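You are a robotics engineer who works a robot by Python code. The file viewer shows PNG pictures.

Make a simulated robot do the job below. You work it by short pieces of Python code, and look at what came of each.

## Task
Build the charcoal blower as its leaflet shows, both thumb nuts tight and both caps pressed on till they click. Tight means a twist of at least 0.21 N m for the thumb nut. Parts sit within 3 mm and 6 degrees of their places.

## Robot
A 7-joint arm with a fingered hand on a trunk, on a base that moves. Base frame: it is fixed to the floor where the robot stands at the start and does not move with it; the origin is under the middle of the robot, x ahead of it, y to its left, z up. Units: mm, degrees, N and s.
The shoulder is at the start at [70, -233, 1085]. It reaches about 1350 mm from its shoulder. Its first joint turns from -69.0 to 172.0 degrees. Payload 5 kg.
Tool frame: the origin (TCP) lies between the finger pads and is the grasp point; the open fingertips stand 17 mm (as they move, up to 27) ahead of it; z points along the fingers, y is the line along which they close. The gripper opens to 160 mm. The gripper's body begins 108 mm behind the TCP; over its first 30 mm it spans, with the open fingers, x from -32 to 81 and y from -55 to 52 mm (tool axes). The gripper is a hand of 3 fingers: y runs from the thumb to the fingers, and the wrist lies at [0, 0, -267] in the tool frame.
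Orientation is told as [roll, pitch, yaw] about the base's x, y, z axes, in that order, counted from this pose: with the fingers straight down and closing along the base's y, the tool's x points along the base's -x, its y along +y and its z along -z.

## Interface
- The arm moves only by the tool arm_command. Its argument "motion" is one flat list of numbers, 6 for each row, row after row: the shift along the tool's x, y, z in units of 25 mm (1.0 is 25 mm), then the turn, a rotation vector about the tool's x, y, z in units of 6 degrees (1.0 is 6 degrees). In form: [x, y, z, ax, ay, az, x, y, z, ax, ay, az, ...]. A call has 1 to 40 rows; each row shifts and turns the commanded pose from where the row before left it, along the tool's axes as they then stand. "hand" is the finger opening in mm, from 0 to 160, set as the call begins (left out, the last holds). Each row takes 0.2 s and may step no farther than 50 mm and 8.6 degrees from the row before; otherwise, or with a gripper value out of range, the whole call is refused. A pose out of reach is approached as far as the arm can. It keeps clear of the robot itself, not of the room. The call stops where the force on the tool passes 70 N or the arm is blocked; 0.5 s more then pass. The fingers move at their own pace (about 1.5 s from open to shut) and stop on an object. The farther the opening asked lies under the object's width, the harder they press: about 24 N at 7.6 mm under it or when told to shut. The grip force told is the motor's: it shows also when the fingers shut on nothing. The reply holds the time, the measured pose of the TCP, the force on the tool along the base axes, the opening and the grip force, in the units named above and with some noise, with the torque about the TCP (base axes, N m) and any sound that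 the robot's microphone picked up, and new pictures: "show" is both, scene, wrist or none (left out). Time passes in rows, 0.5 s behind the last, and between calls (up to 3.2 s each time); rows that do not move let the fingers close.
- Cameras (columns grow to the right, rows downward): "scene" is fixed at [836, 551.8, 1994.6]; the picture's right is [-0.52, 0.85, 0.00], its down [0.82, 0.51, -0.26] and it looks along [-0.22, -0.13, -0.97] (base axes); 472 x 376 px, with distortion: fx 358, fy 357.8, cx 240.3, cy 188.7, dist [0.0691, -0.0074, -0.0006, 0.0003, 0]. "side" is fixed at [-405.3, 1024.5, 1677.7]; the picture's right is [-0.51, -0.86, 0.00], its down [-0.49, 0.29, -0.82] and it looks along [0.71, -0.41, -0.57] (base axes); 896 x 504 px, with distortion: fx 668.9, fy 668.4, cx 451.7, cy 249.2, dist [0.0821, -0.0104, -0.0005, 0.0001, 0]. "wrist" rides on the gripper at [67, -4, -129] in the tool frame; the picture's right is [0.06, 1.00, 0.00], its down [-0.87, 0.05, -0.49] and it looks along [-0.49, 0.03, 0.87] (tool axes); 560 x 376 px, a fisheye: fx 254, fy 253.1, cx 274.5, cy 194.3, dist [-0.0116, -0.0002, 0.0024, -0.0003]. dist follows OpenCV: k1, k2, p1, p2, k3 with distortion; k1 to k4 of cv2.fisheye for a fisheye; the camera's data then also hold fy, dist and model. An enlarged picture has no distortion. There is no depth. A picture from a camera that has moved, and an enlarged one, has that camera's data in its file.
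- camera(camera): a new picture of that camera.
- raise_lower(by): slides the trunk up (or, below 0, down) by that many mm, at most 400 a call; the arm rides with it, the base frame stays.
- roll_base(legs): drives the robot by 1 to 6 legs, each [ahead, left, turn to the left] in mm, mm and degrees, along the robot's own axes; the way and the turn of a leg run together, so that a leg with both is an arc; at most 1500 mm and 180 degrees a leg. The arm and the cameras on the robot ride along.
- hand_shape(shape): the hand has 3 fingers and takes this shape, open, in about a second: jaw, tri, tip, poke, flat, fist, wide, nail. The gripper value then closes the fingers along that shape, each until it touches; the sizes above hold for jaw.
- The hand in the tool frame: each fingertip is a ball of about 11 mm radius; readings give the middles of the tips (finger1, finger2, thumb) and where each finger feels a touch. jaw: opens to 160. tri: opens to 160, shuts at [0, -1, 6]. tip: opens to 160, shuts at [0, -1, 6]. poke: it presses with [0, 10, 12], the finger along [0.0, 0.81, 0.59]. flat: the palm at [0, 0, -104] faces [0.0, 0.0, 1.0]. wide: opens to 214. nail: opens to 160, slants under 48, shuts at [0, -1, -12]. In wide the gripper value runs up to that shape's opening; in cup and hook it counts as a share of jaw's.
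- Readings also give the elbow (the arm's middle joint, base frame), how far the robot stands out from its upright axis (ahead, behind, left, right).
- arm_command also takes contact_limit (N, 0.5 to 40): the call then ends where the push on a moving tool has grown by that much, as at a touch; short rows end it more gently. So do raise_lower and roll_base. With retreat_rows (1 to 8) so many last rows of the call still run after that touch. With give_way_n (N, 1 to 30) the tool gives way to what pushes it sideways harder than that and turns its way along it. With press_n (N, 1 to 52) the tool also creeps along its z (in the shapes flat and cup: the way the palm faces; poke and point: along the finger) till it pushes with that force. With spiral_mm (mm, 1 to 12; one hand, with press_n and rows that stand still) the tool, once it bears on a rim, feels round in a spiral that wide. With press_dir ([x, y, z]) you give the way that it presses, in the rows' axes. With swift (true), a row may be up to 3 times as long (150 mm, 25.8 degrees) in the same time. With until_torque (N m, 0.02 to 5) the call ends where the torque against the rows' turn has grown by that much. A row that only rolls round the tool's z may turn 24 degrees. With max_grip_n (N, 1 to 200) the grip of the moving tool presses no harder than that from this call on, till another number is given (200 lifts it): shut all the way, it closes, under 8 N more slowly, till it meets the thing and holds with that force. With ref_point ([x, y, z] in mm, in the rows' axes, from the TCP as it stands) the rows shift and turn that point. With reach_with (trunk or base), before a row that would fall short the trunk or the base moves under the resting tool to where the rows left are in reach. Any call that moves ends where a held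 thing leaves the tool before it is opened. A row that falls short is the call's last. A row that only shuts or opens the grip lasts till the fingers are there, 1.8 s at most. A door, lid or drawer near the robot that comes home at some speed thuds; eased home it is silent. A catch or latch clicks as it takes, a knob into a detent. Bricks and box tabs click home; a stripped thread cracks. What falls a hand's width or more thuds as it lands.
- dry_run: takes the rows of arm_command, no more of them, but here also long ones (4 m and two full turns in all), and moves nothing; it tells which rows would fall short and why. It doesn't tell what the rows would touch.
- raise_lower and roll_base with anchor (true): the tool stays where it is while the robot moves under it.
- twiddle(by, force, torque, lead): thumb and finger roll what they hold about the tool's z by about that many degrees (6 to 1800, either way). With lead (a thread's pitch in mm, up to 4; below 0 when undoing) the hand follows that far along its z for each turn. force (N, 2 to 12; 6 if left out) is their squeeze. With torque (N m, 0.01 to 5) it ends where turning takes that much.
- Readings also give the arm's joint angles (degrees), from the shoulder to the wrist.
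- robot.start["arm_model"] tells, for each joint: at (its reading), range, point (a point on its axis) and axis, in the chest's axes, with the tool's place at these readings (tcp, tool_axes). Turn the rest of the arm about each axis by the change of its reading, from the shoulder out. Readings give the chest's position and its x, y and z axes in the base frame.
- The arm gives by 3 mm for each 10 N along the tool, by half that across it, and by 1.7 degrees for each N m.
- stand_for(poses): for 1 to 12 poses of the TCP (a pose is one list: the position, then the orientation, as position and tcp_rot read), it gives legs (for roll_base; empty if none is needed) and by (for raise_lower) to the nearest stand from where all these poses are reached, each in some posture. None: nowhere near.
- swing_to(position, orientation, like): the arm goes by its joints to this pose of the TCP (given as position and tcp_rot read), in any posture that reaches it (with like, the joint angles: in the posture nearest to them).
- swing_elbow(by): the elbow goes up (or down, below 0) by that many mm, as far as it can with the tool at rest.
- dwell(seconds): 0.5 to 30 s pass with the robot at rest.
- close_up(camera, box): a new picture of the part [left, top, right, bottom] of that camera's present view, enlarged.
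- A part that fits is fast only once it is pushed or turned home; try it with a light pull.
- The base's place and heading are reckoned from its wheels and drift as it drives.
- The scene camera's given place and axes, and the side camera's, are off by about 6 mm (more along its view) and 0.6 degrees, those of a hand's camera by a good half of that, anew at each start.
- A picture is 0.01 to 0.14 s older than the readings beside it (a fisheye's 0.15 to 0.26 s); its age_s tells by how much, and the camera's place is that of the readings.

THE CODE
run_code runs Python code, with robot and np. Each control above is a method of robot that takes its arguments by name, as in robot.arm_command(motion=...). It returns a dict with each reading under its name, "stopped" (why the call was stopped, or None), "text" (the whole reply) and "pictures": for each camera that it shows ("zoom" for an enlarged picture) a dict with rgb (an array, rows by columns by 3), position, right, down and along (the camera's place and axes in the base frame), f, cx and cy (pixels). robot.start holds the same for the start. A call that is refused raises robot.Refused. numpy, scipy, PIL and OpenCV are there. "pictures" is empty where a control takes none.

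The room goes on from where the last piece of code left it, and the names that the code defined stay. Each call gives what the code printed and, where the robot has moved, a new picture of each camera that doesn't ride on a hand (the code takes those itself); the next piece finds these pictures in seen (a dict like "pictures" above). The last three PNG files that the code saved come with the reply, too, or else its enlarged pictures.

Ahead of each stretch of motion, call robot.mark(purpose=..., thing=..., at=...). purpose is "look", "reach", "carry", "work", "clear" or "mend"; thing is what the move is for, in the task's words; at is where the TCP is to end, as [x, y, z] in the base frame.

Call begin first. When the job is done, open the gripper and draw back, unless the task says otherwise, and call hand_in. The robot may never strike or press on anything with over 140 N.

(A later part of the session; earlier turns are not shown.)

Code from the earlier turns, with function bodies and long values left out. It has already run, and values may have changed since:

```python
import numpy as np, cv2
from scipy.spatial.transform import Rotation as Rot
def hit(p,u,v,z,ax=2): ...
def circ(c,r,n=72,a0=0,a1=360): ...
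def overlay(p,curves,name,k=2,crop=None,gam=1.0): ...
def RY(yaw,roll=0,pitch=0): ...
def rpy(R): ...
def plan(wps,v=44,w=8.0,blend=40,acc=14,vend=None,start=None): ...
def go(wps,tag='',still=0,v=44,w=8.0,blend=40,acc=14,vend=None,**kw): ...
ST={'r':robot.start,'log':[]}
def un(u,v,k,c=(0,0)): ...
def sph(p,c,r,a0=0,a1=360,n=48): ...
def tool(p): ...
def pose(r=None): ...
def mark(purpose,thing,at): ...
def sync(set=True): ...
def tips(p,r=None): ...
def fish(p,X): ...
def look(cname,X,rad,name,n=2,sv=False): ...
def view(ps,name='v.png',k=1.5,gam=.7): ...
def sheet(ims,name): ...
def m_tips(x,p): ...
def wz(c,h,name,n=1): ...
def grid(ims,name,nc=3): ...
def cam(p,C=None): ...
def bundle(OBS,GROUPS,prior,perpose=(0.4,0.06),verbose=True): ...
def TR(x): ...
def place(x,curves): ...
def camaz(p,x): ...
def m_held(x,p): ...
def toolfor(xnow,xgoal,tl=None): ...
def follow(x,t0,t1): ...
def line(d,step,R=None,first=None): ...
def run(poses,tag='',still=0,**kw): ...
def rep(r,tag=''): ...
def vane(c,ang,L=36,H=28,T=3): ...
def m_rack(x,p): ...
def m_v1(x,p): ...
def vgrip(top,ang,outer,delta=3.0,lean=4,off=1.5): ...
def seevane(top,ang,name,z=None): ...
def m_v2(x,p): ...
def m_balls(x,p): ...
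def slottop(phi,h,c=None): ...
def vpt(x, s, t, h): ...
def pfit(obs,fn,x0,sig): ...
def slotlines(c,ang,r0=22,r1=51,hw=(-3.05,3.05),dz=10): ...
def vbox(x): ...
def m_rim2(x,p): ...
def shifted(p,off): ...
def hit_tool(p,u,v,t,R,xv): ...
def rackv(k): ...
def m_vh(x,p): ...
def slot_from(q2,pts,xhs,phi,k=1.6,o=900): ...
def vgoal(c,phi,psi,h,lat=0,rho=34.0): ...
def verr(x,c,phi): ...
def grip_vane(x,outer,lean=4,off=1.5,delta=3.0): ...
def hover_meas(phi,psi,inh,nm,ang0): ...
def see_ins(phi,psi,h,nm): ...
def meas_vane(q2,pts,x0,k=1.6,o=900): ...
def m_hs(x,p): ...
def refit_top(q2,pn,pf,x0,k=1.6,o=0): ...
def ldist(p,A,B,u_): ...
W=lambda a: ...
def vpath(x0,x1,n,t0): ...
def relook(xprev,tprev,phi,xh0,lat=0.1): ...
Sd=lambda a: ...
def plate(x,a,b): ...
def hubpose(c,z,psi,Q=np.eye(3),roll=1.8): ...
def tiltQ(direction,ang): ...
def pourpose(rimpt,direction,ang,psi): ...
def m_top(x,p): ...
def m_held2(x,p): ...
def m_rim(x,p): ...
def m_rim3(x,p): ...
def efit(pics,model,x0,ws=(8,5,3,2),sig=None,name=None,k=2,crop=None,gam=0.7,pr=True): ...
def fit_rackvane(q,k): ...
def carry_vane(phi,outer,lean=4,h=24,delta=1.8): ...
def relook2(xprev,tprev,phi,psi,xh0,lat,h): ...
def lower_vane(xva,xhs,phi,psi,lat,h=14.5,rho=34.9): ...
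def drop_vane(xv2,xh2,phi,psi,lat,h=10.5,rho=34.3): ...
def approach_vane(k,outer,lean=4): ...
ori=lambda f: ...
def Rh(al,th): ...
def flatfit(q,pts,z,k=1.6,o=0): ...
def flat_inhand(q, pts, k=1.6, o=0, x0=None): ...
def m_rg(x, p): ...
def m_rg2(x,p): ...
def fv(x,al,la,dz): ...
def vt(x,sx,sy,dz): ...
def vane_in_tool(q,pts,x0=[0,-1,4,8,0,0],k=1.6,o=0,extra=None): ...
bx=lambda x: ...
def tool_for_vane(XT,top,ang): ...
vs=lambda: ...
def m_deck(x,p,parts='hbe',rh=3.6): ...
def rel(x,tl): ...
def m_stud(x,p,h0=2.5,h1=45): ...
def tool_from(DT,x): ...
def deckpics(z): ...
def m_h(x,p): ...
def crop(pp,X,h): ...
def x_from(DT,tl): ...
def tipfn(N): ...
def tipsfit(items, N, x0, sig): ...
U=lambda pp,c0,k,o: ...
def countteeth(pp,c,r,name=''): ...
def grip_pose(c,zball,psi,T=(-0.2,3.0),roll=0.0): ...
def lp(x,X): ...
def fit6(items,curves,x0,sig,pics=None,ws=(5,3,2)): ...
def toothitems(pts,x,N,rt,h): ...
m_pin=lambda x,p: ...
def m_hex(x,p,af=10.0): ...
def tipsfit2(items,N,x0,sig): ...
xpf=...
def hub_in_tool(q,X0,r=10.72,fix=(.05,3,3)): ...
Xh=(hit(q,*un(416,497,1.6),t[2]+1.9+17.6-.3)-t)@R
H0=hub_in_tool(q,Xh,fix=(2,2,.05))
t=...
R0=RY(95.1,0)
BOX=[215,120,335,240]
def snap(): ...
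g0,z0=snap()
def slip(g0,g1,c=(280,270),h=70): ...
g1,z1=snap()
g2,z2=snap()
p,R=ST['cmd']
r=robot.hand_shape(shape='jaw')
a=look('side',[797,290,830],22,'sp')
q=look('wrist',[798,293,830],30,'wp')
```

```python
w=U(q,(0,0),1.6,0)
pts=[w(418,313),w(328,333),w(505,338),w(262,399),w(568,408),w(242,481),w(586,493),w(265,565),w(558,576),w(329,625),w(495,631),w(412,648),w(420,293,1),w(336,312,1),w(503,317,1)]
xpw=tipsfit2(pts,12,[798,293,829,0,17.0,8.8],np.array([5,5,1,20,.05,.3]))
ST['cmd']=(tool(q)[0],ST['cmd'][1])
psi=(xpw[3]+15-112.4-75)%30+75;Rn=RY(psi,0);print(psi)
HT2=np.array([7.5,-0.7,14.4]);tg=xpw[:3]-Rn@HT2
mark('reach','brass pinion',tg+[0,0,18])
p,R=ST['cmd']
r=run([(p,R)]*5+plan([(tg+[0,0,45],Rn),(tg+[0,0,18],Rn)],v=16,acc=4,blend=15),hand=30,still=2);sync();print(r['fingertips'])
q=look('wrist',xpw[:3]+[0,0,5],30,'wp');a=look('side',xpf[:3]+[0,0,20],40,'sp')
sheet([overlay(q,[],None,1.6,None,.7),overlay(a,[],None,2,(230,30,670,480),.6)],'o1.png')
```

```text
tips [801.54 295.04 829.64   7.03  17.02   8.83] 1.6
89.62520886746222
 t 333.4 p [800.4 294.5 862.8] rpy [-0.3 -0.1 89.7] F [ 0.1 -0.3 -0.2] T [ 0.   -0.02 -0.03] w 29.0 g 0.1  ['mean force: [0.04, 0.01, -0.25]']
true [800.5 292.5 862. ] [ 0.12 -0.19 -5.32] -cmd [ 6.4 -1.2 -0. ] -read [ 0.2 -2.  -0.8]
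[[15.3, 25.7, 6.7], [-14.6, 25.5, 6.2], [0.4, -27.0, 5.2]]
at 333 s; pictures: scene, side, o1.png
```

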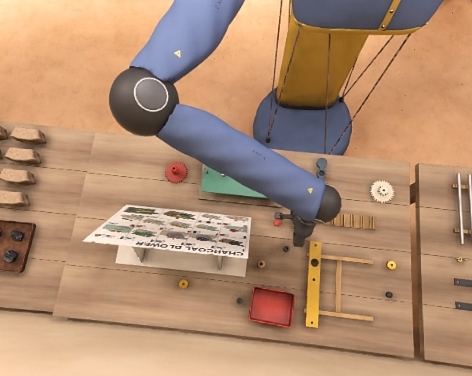

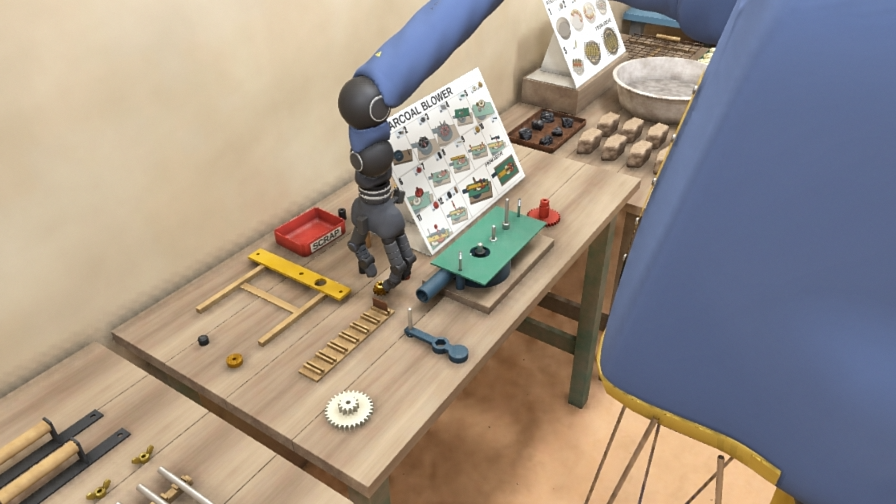

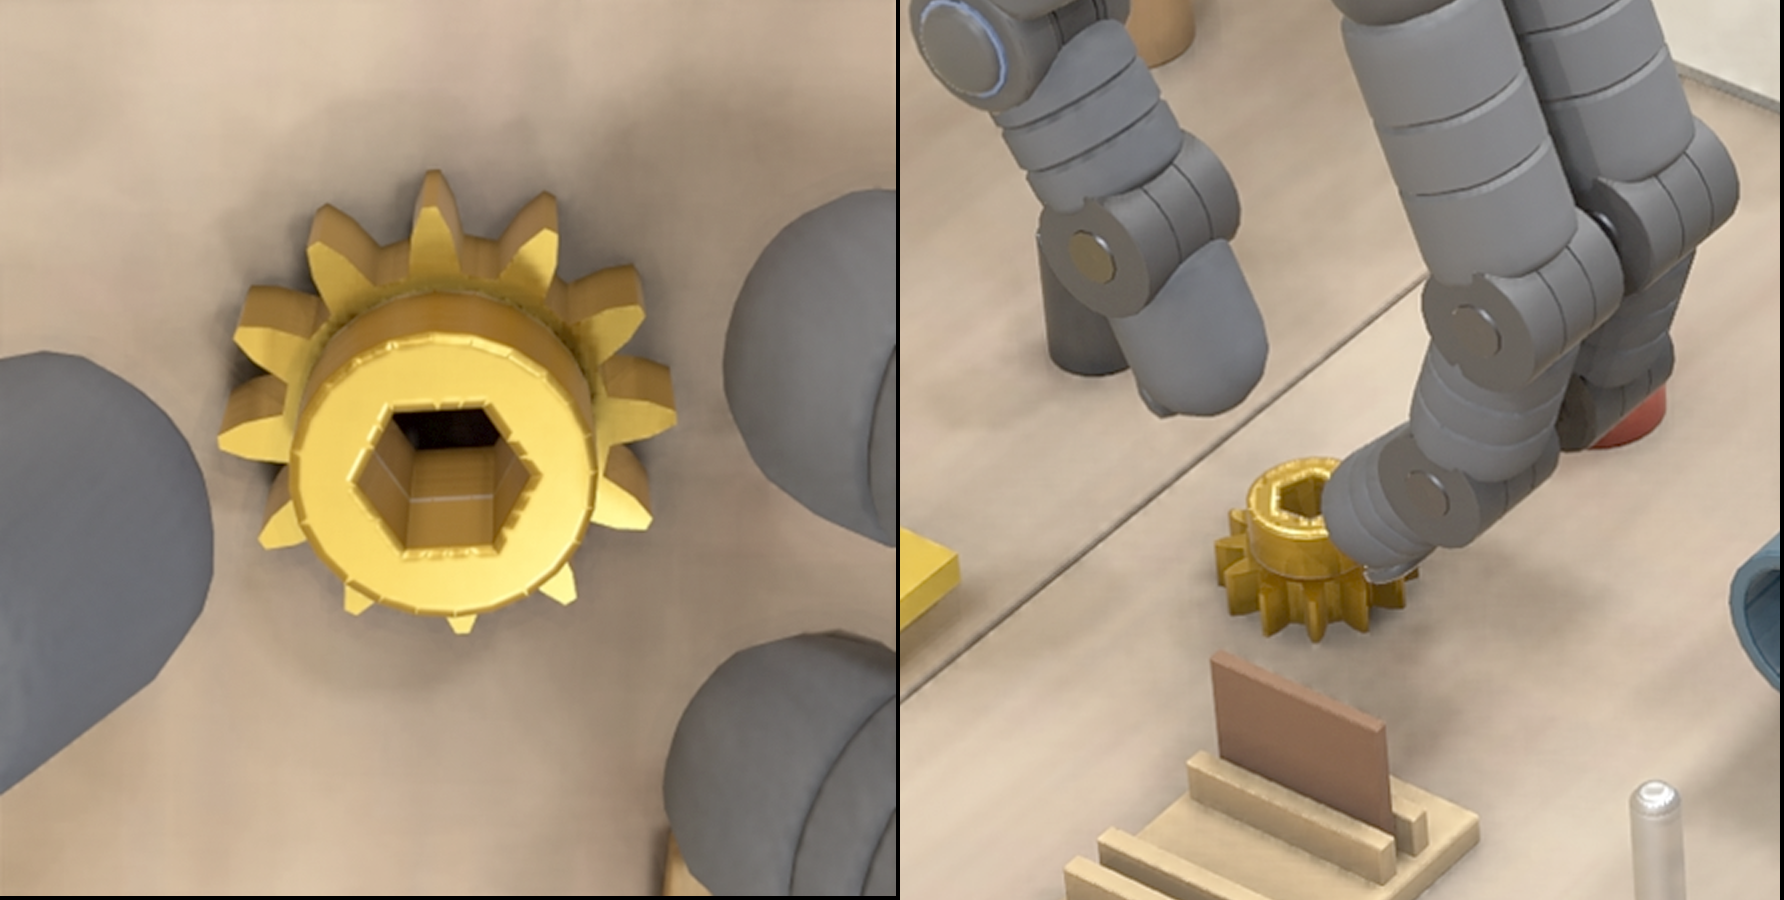

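```python
R0=np.diag([-1.,1.,-1.])
import types
def names(f):
    out=set();st=[f.__code__]
    while st:
        c_=st.pop();out|=set(c_.co_names);st+=[k for k in c_.co_consts if isinstance(k,types.CodeType)]
    return out
use={}
for n,f in list(globals().items()):
    if isinstance(f,types.FunctionType) and f.__module__==RY.__module__ and f.__name__!='<lambda>':
        for m in names(f):
            if m in globals() and not isinstance(globals()[m],(types.FunctionType,types.ModuleType,type)): use.setdefault(m,[]).append(n)
print(use)
print(RY(0).round(2));print(rpy(pose()[1]),rpy(tool(q)[1]))
ST['cmd']=(tool(q)[0],RY(psi,0));sync();print(rpy(ST['cmd'][1]))
```

```text
{'robot': ['zoom', 'mark', 'run', 'dry', 'wcheck', 'sync', 'look', 'snap'], 'S': ['z6', 'bundle', 'look', 'wz'], 'V': ['uv'], 'T': ['fk', 'ik', 'fkj', 'ik2', 'evalstand', 'mark', 'rows_from', 'wcheck', 'cam0', 'tool', 'place', 'toolfor', 'follow', 'fit_rackvane', 'tool_for_vane', 'rel', 'tool_from', 'x_from', 'hub_in_tool'], 'AM': ['fk', 'fkj'], 'R0': ['Rtool', 'RY', 'pose', 'rpy'], 'x': ['ik', 'bundle', 'efit', 'pfit', 'meas_vane', 'refit_top', 'flat_inhand', 'vane_in_tool', 'fit6', 'tipsfit2'], 'lo': ['ik', 'ik2', 'evalstand'], 'hi': ['ik', 'ik2', 'evalstand'], 'AX': ['fkj'], 'PT': ['fkj'], 'AT': ['fkj'], 'tg': ['evalstand'], 'CAL': ['cam', 'bundle'], 'TIPOBS': ['bundle'], 'ST': ['pose', 'rep', 'plan', 'run', 'dry', 'tips', 'sync', 'look', 'wz', 'toolfor', 'line', '_rep', 'approach_vane', 'carry_vane', 'lower_vane', 'drop_vane'], 'OFF': ['pose', 'mark', 'cam0'], 'RT2': ['pose', 'mark', 'cam0'], 'RT': ['rep', 'wcheck', 'cam0', '_rep'], 'MT': ['tool'], 'MR': ['tool'], 'FULL': ['look'], 'xi0': ['m_held'], 'HOUSE': ['m_rim', 'slottop', 'm_hs', 'approach_vane', 'see_ins', 'drop_vane', 'hover_meas', 'relook',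 'm_top', 'm_rim3'], 'xh': ['m_rim', 'm_hs', 'm_rim2', 'm_top', 'm_rim3'], 'GP': ['vgrip'], 'RHO': ['slottop'], 'Z0': ['slottop'], 'VH': ['slottop', 'vbox', 'vgoal', 'm_vh', 'meas_vane', 'verr', 'lower_vane', 'drop_vane', 'flat_inhand'], 'VL': ['vpt', 'flat_inhand', 'vt'], 'VT': ['vpt', 'plate', 'vt'], 'b_': ['f'], 'a_': ['f'], 'qa': ['f'], 'HF': ['relook'], 'HUBT': ['hubpose'], 'c_': ['Rh', 'countteeth'], 'DL': ['m_deck'], 'SA': ['deckpics'], 'SB': ['deckpics'], 'BOX': ['snap']}
[[-1.  0.  0.]
 [ 0.  1.  0.]
 [ 0.  0. -1.]]
[-0.3 -0.1 89.7] [-0.19893718 -0.09988671 89.77955135]
true [800.5 292.5 862. ] [-0.2  -0.1  89.78] -cmd [0. 0. 0.] -read [ 0.2 -2.  -0.8]
[-0.19893718 -0.09988671 89.77955135]
at 333 s; pictures: none, as the robot has not moved
```

```python
w=U(q,(0,0),1.6,0)
pts=[w(429,207),w(314,246),w(547,231),w(235,333),w(641,312),w(219,439),w(676,418),w(264,544),w(648,524),w(351,613),w(571,601),w(462,632),w(433,171,1),w(325,205,1),w(549,192,1)]
xpw=tipsfit2(pts,12,[801,295,829,0,17.0,8.8],np.array([5,5,2,20,.05,.3]))
t,R=tool(q);print('in tool',((xpw[:3]-t)@R).round(1))
off=xpw[:3]-np.r_[tipsfit2([U(a,(230,30),2,900)(*p_) for p_ in [(1315,599),(1316,640,1),(1263,591),(1268,635,1),(1367,592),(1369,631,1),(1227,571),(1230,613,1),(1215,545),(1404,607,1)]],12,[800,292,830.3,0,17,8.8],np.array([5,5,.1,20,.1,.2]))[:3]]
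T_=tips(q);print(off)
sheet([overlay(q,[circ(xpw[:3]+[0,0,8.5],10.75,48)]+[sph(q,c_,r_) for c_,r_ in zip(T_,(10.5,10.5,11.7))],None,1.6,None,.7),overlay(a,[sph(a,c_-off,r_) for c_,r_ in zip(T_,(10.5,10.5,11.7))],None,3,(300,130,600,400),.6)],'o1.png')
```

```text
tips [802.1  295.72 827.61   7.    16.99   9.02] 2.2
in tool [-3.2 -1.4 34.4]
tips [800.5  291.47 830.3    7.31  16.96   8.8 ] 1.8
[ 1.60155905  4.24986559 -2.6877316 ]
at 333 s; pictures: o1.png
```

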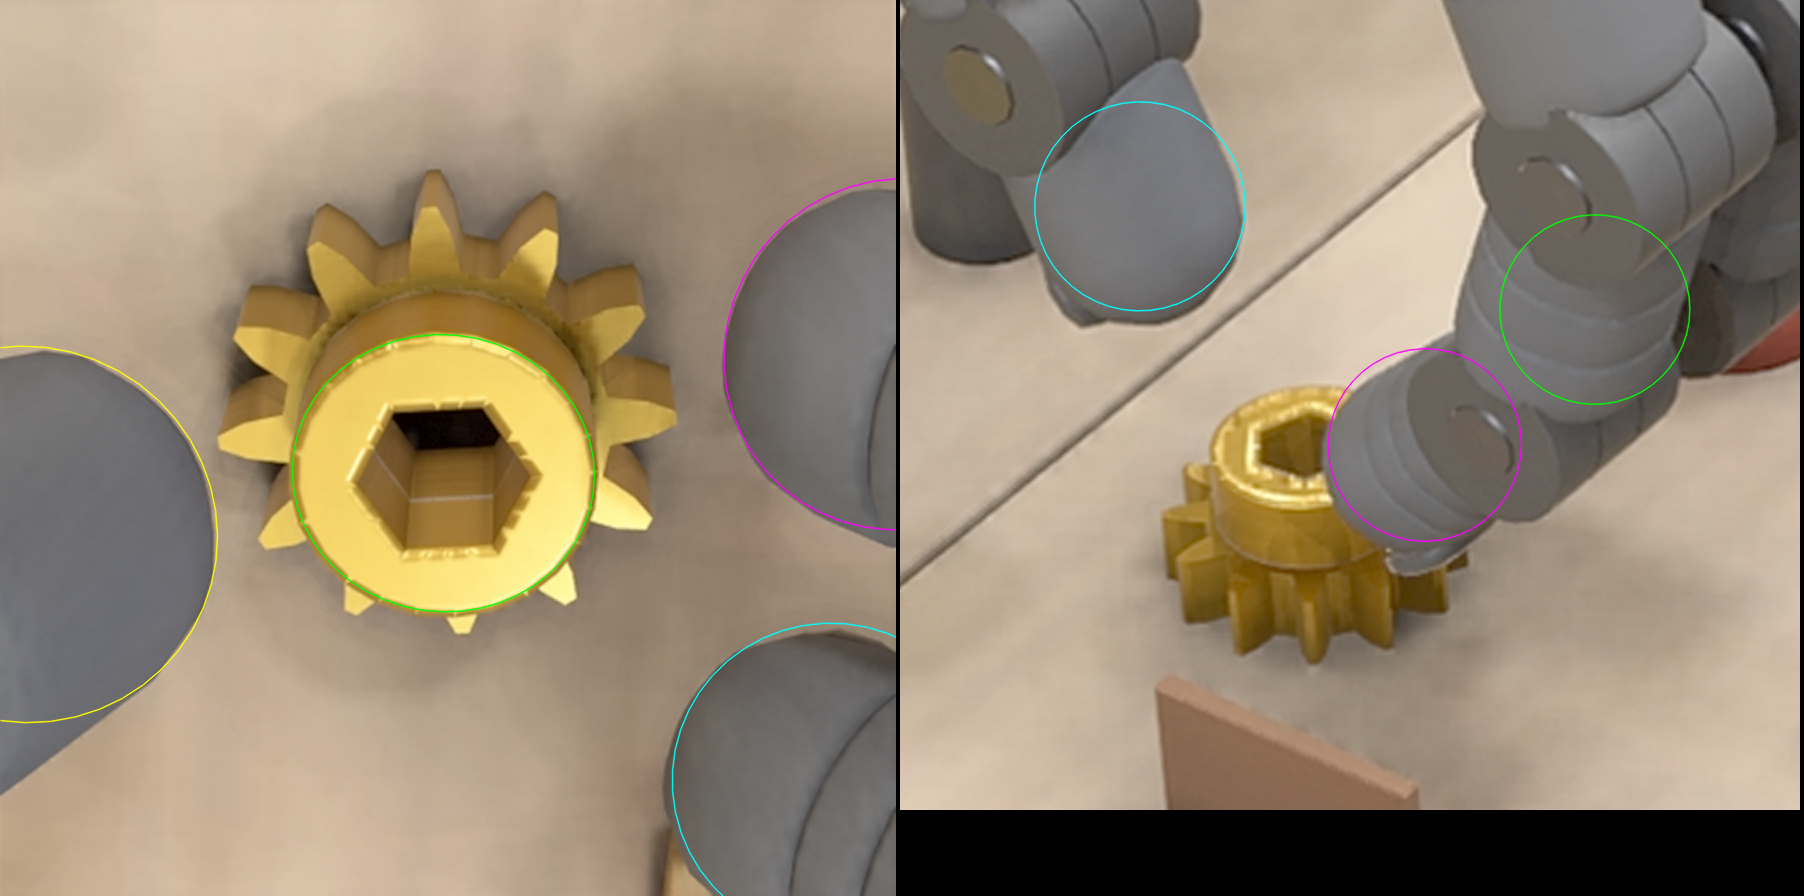

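```python
Xc=np.array([802.1,295.3,828.5]);Rn=RY(89.6,0);HT2=np.array([7.5,-1.0,14.4]);tg=Xc-Rn@HT2
mark('reach','brass pinion',tg)
r=go([(tg+[0,0,11],Rn),(tg,Rn)],v=9,blend=4,acc=5,still=1)
q=look('wrist',Xc+[0,0,5],34,'wp');t,R=tool(q)
xh_=efit([q],lambda x,p:[circ(np.array([x[0],x[1],x[2]+8.5]),10.75,48)],Xc,ws=(10,6,3,2),sig=[3,3,.4]);e_=(xh_-t)@R;print('in tool',e_.round(1))
if abs(e_[0]-7.5)>0.7:
    p,R=ST['cmd'];r=run([(p+R@[e_[0]-7.5,0,0],R)])
r=run([],still=4,hand=0,max_grip_n=8);print(r['fingertips'])
g0,z0=snap()
q=look('wrist',Xc+[0,0,5],34,'wp');a=look('side',xpf[:3]+[4,2,8],30,'sp')
sheet([overlay(q,[],None,1.6,None,.7),overlay(a,[],None,2.4,(260,60,640,430),.6)],'o1.png')
```

```text
t 334.6 p [799.9 303.6 843.3] rpy [-0.2 -0.1 89.3] F [ 0.5 -0.8 -0.2] T [ 0.   -0.01  0.02] w 29.0 g 0.0  []
fit [801.08 294.22 827.93] n 45 med 0.66 inl 0.71
in tool [ 7.4 -1.  14.7]
 t 336.3 p [800.3 302.9 843.2] rpy [-0.2 -0.1 89.3] F [-0.4  0.4  2.5] T [-0.06  0.06  0.01] w 10.9 g 6.9  ['mean force: [0.06, 0.03, 1.41]', 'touch: [[11.6, 17.1, 14.8], -, [4.1, -9.6, 8.2]]']
[[14.8, 20.2, 5.6], [-15.5, 7.8, 5.0], [-0.1, -17.4, 5.7]]
at 336 s; pictures: scene, side, o1.png
```

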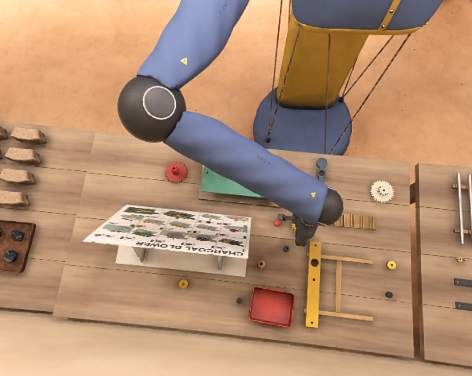

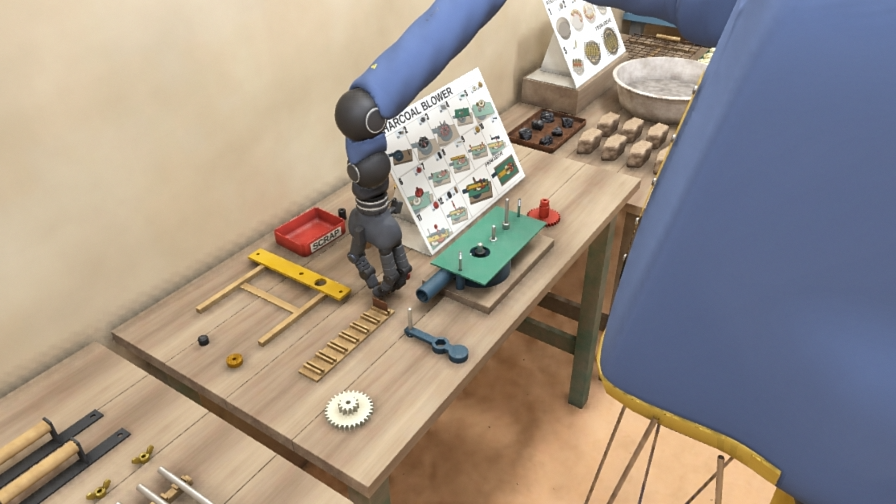

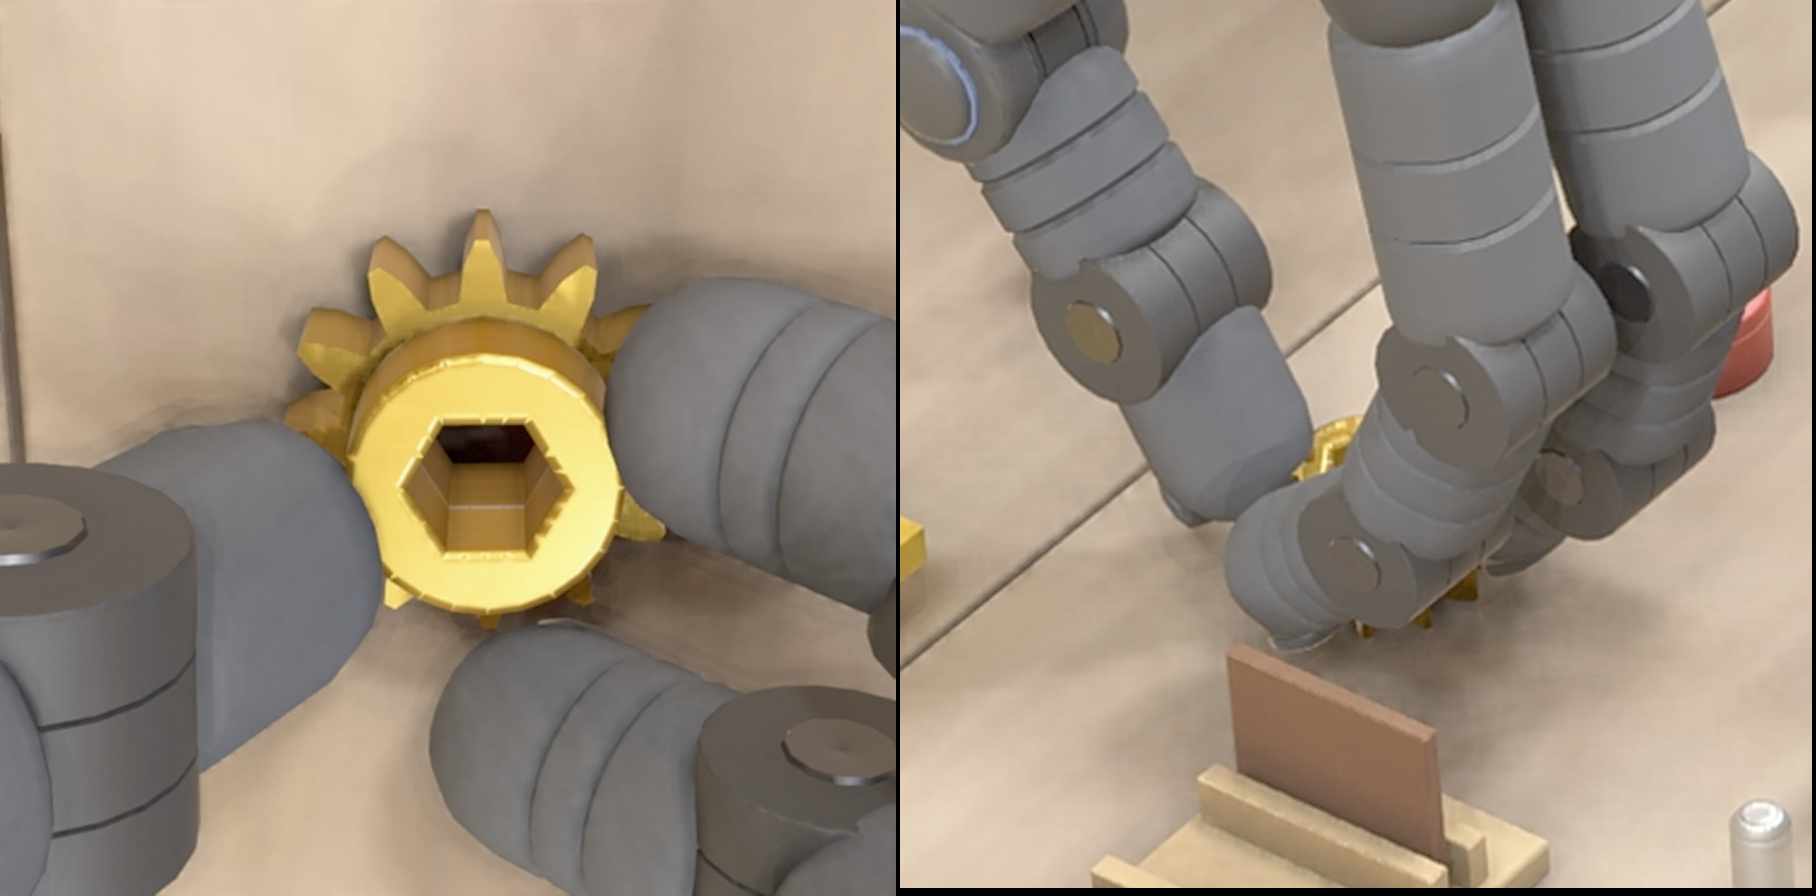

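```python
p,R=ST['cmd']
mark('work','brass pinion (light lift to test the grip)',p+[0,0,9])
r=run([(p+[0,0,z],R) for z in(1,2.5,5,7.5,9)],still=1);g1,z1=snap();print(r['fingertips'])
if not r['stopped']:
    r=run([],still=4);g2,z2=snap();print(r['fingertips'])
    print(slip(g0,g1,(283,215),50),slip(g1,g2,(283,215),50))
    sheet([z0['rgb'],z1['rgb'],z2['rgb']],'o1.png')
a=look('side',xpf[:3]+[4,2,10],30,'sp');sheet([overlay(a,[],None,2.4,(260,60,640,430),.6)],'o2.png')
```

```text
t 338.0 p [800.3 303.9 851.2] rpy [-0.2 -0.1 89.3] F [ 0.  -0.9  1.1] T [ 0.01 -0.05  0.01] w 6.8 g 6.4  ['touch: [[9.6, 10.5, 15.5], -, [1.3, -7.1, 11.8]]']
[[14.3, 14.3, 3.8], [-14.5, 5.2, 4.8], [-0.6, -10.8, 2.8]]
 t 339.0 p [800.3 304.  851.6] rpy [-0.2 -0.1 89.3] F [0.9 0.8 2.3] T [ 0.01 -0.02  0.01] w 3.4 g 4.1  ['mean force: [0.19, -0.13, 1.22]', 'touch: [[12.4, 8.8, 14.6], -, [1.6, -6.9, 13.0]]']
[[15.5, 15.0, 5.4], [-14.5, 5.2, 4.8], [-0.6, -10.8, 2.8]]
(-165.21, 55.34, 0.74) (2.22, -1.82, 0.93)
at 339 s; pictures: scene, side, o1.png, o2.png
```

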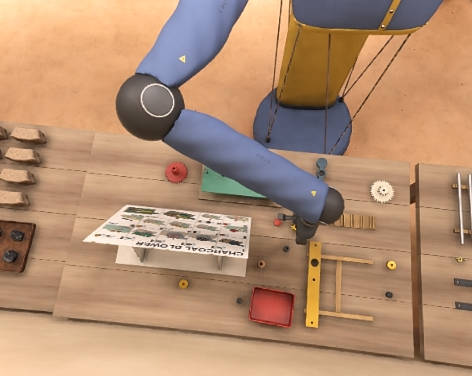

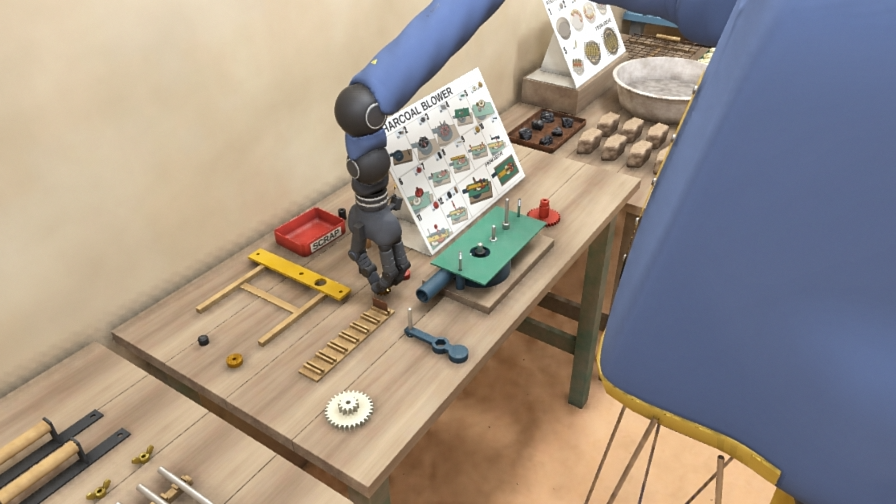

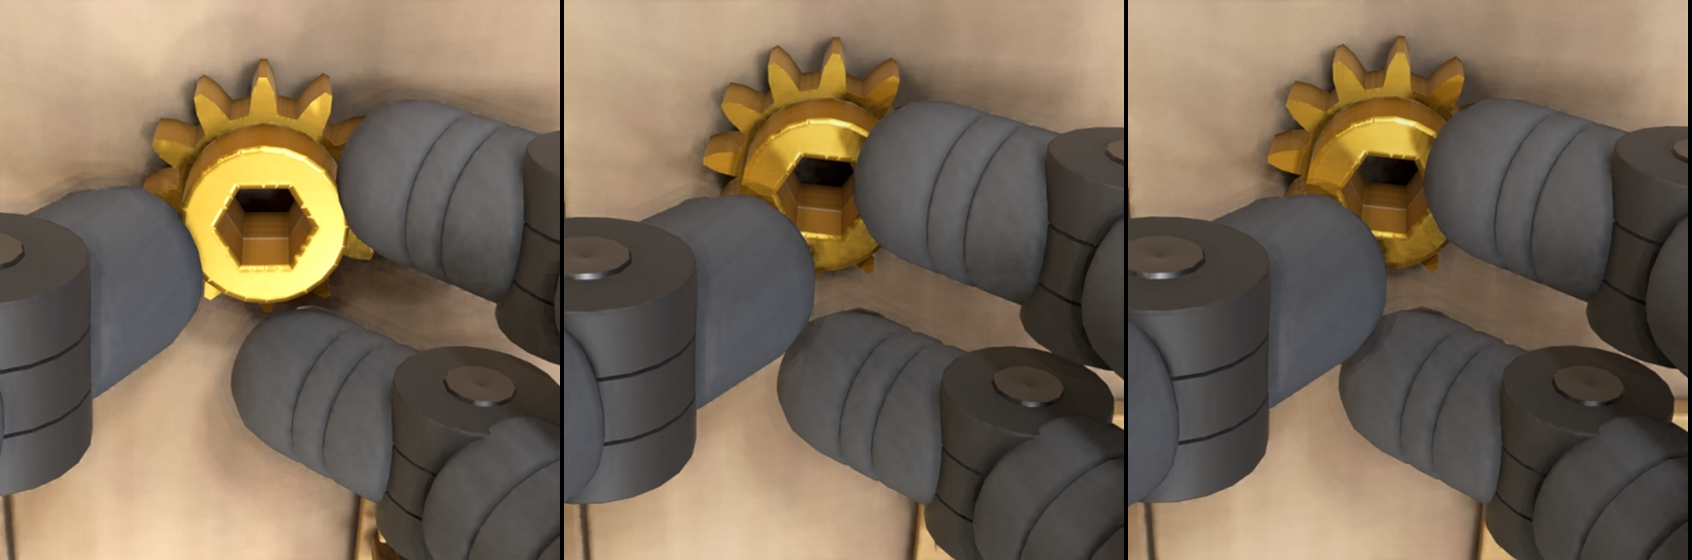

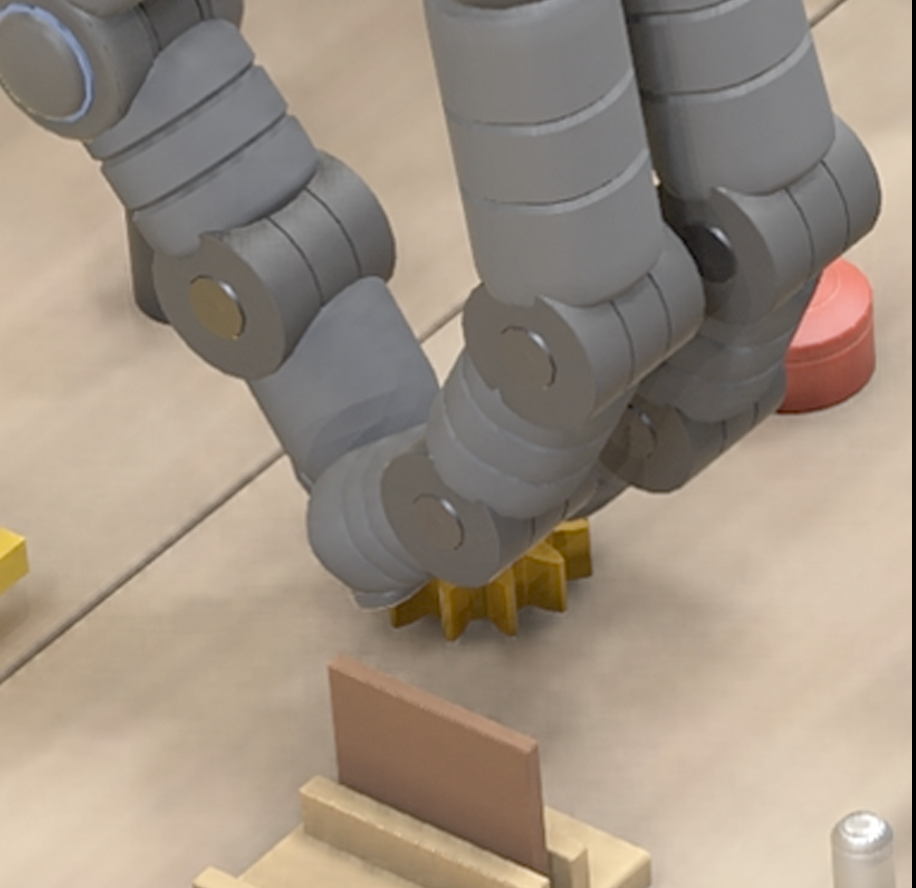

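```python
p,R=ST['cmd']
mark('mend','brass pinion',[801,295,918])
r=go([(p+[0,0,20],R),(np.array([801,295,918.]),R)],blend=10)
r=robot.hand_shape(shape='nail');rep(r)
q=look('wrist',[802,295,830],30,'wp');b=look('scene',[884,440,833],70,'cp');a=look('side',[884,420,833],50,'sp')
sheet([overlay(q,[],None,1.6,None,.7),overlay(b,[],None,2,None,.7)],'o1.png');sheet([overlay(a,[],None,1.6,None,.7)],'o2.png')
```

```text
t 340.0 p [801.6 303.7 866.3] rpy [-0.2 -0.2 89.3] F [ 0.1  0.3 -0.1] T [-0.05  0.02  0.04] w 0.0 g 3.8 STOP stopped in row 3: the held thing left the tool; the commanded pose is now the measured one []
 t 340.9 p [801.6 303.4 865.6] rpy [-0.2 -0.1 89.3] F [0.3 0.7 0.4] T [-0.04 -0.01  0.01] w 159.6 g 0.0  []
at 341 s; pictures: scene, side, o1.png, o2.png
```

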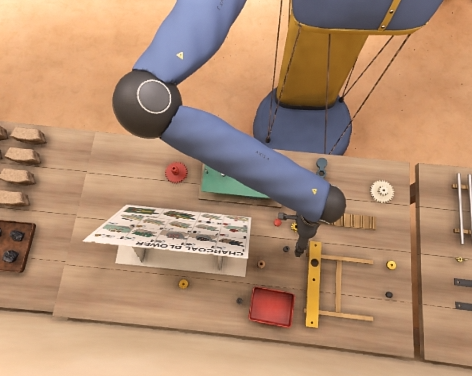

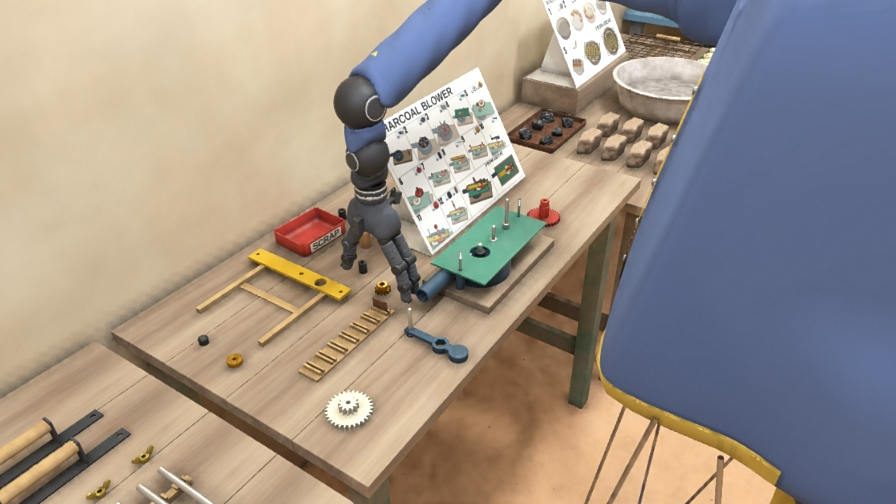

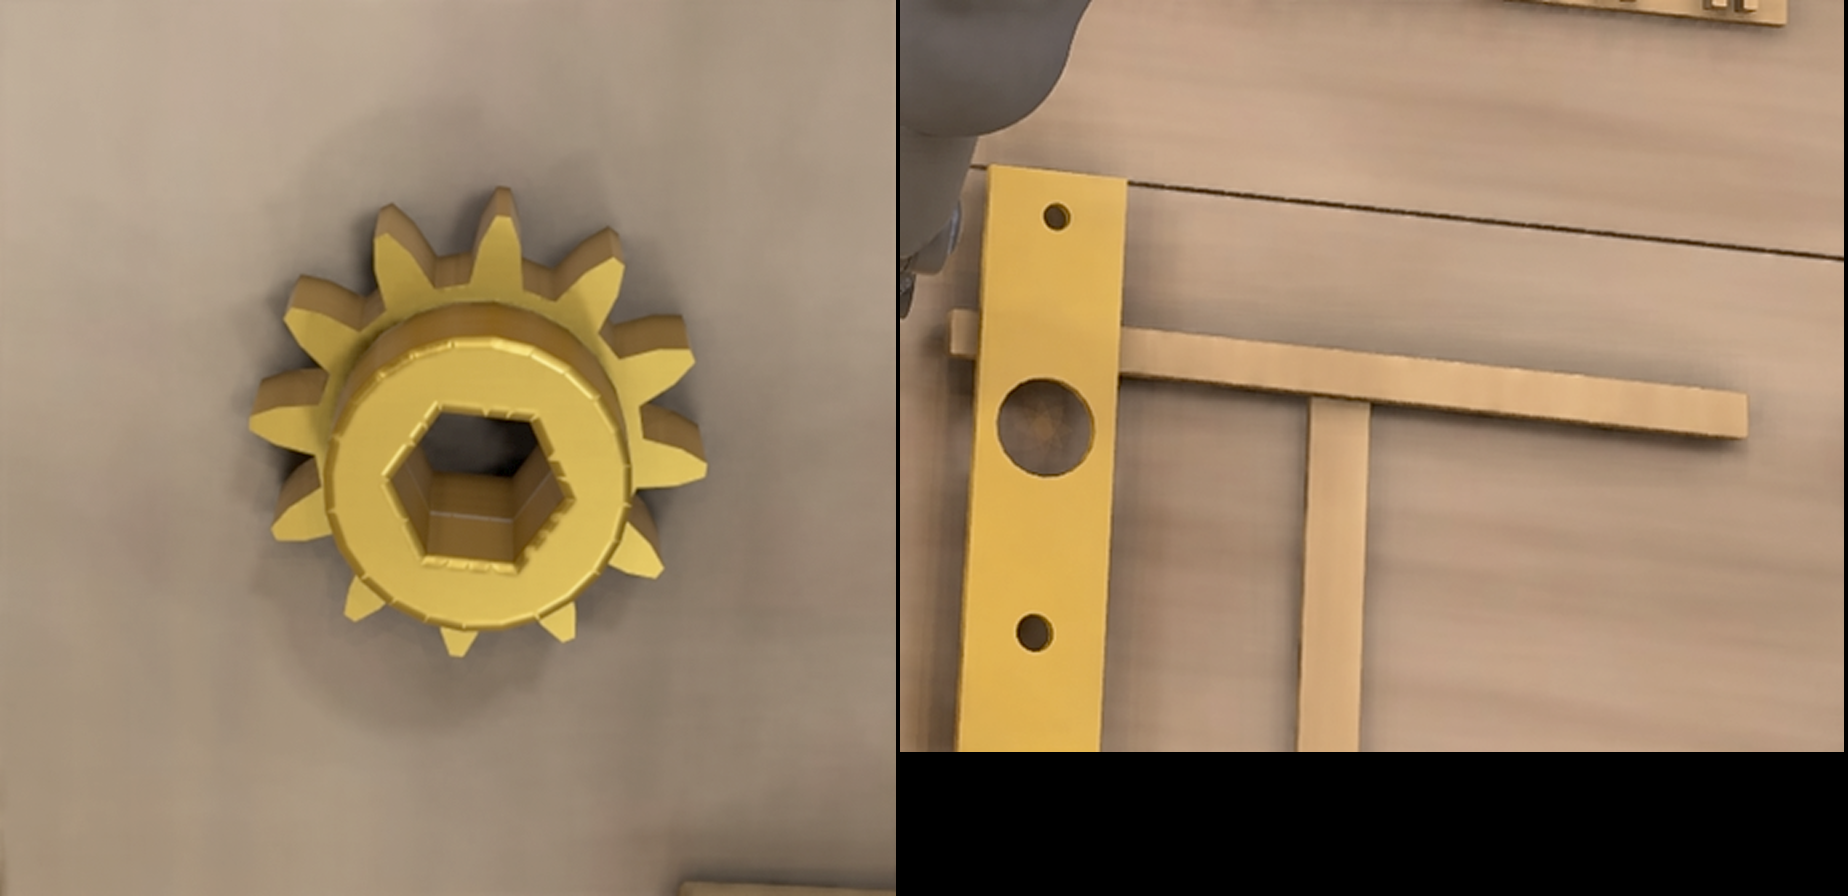

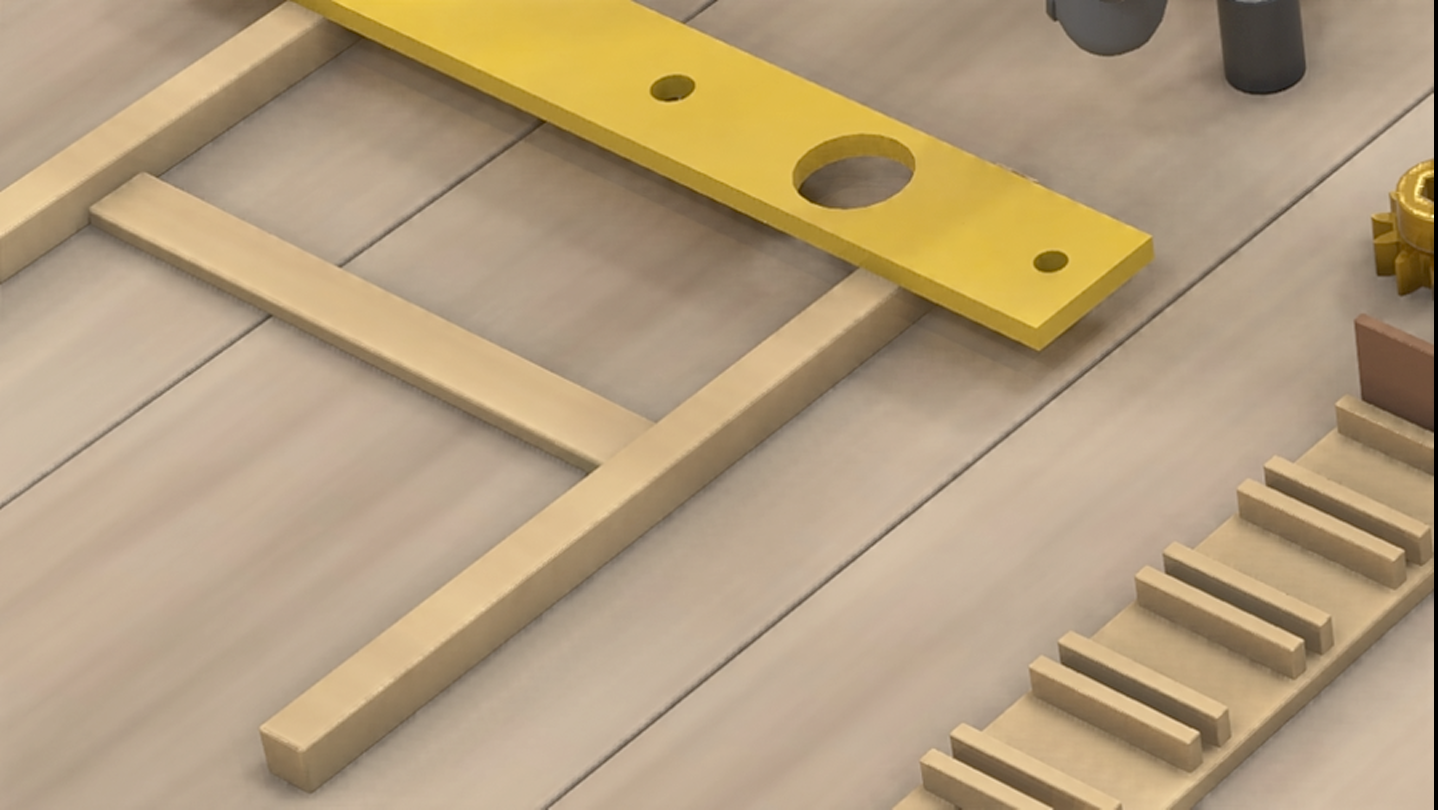

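```python
import inspect
print(ST.keys(), ST['cmd'])
a=look('scene',[740,250,850],130,'a.png')
b=look('side',[740,250,850],130,'b.png')
q=robot.camera(camera='wrist')
print(q['text'])
from PIL import Image
Image.fromarray(q['pictures']['wrist']['rgb']).resize((1120,752)).save('c.png')
```

```text
dict_keys(['r', 'log', 'cmd', 'w', 'err', 'true']) (array([802.4558985 , 302.52245803, 866.6       ]), array([[-0.01221693, -0.99991913,  0.00353304],
       [-0.99991928,  0.01222911,  0.00344772],
       [-0.00349065, -0.00349063, -0.99998782]]))
taken
at 341 s; pictures: c.png
```

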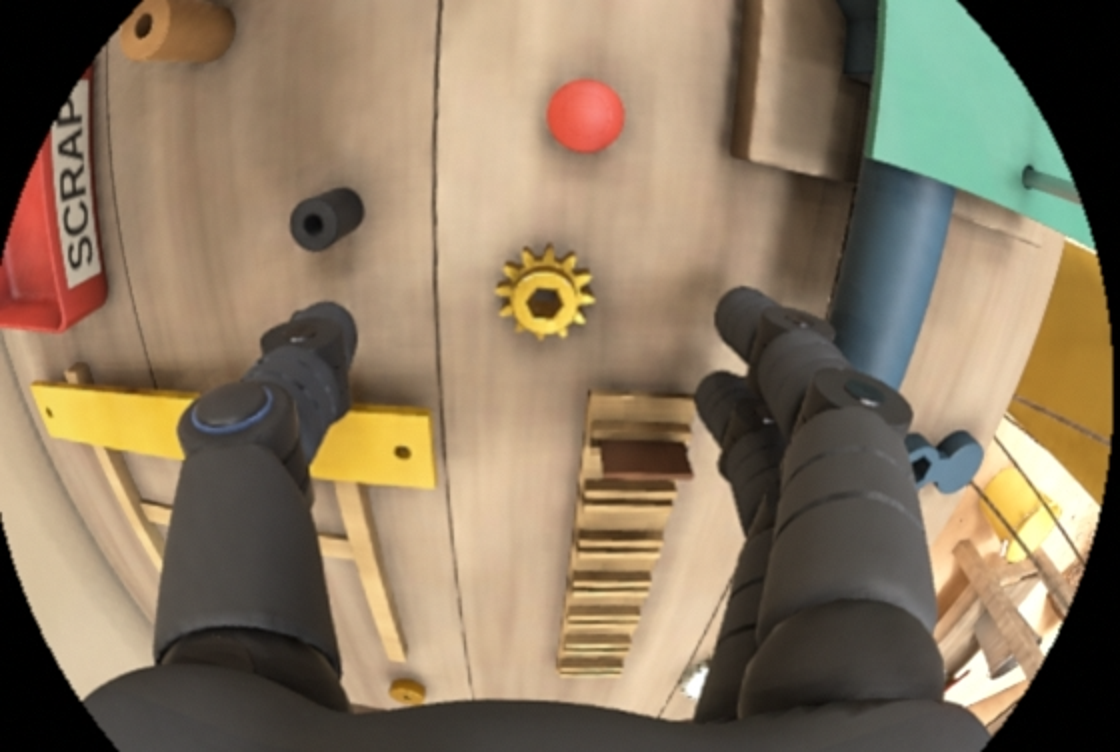

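```python
print(type(a), a.keys() if isinstance(a,dict) else None)
print(ST['r']['text'])
import os
print(os.getcwd(), os.listdir('.')[:50])
def sv(p,name,k=2):
    im=Image.fromarray(p['rgb']); im.resize((int(im.width*k),int(im.height*k)),Image.LANCZOS).save(name)
sv(a,'a.png'); sv(b,'b.png',1.3)
print(a['rgb'].shape,b['rgb'].shape)
```

```text
<class 'dict'> dict_keys(['position', 'right', 'down', 'along', 'f', 'cx', 'cy', 'age_s', 'rgb', 'r'])
t: 340.9
position: [592.4, 615.4, 865.6]
tcp_rot: [-0.2, -0.1, 114.6]
contact_force: [0.0, 0.8, 0.4]
torque: [-0.03, -0.02, 0.01]
grip_width: 159.6
grasp_force: 0.0
shape: nail
fingertips: [[14.9, 81.4, 10.2], [-15.1, 85.7, 8.7], [0.0, -86.1, 7.7]]
joint angles: [93.5, 28.7, -119.4, 105.8, -62.3, -4.7, -11.2]
elbow: [654.6, 244.0, 1432.3]
trunk travel left (down, up): [-807.0, 133.0]
robot x, y, heading: [-74.7, 387.3, 28.2]
stands out: [799.0, 280.0, 280.0, 572.0]
chest position: [-68.8, 388.4, 1415.5]
chest axes: [[0.8812, 0.4728, -0.0049], [-0.4728, 0.8812, 0.0032], [0.0058, -0.0006, 1.0]]
/workdir/runs/start0 ['w0_b.png', 'o3.png', 's_gear.png', 'now.json', 'c_imp.png', 'w2_tips.png', '.link', 'w0_a.png', 's_rack.png', 'w2_red.png', 'lib3.py', 'c_hand.png', 's_deck.png', 'leaf.png', 's_small.png', 'c_deck.png', 's1_hand.png', '.new', 'a.png', 's_imp.png', 'lib4.py', 'c_small.png', '.mark', 'c.png', 'w.png', 'w1_imp.png', '.shown', 'c_nut2.png', 'c_rack.png', 'v.png', 'o1.png', 'w2_imp.png', 's_crank.png', 'c_leaf.png', 'lib.py', 'w1_red.png', 'lib2.py', 'printed.txt', 'c_house.png', 's_hand.png', 'o2.png', 'pics', 's_house.png']
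(376, 472, 3) (506, 896, 3)
at 341 s; pictures: a.png, b.png
```

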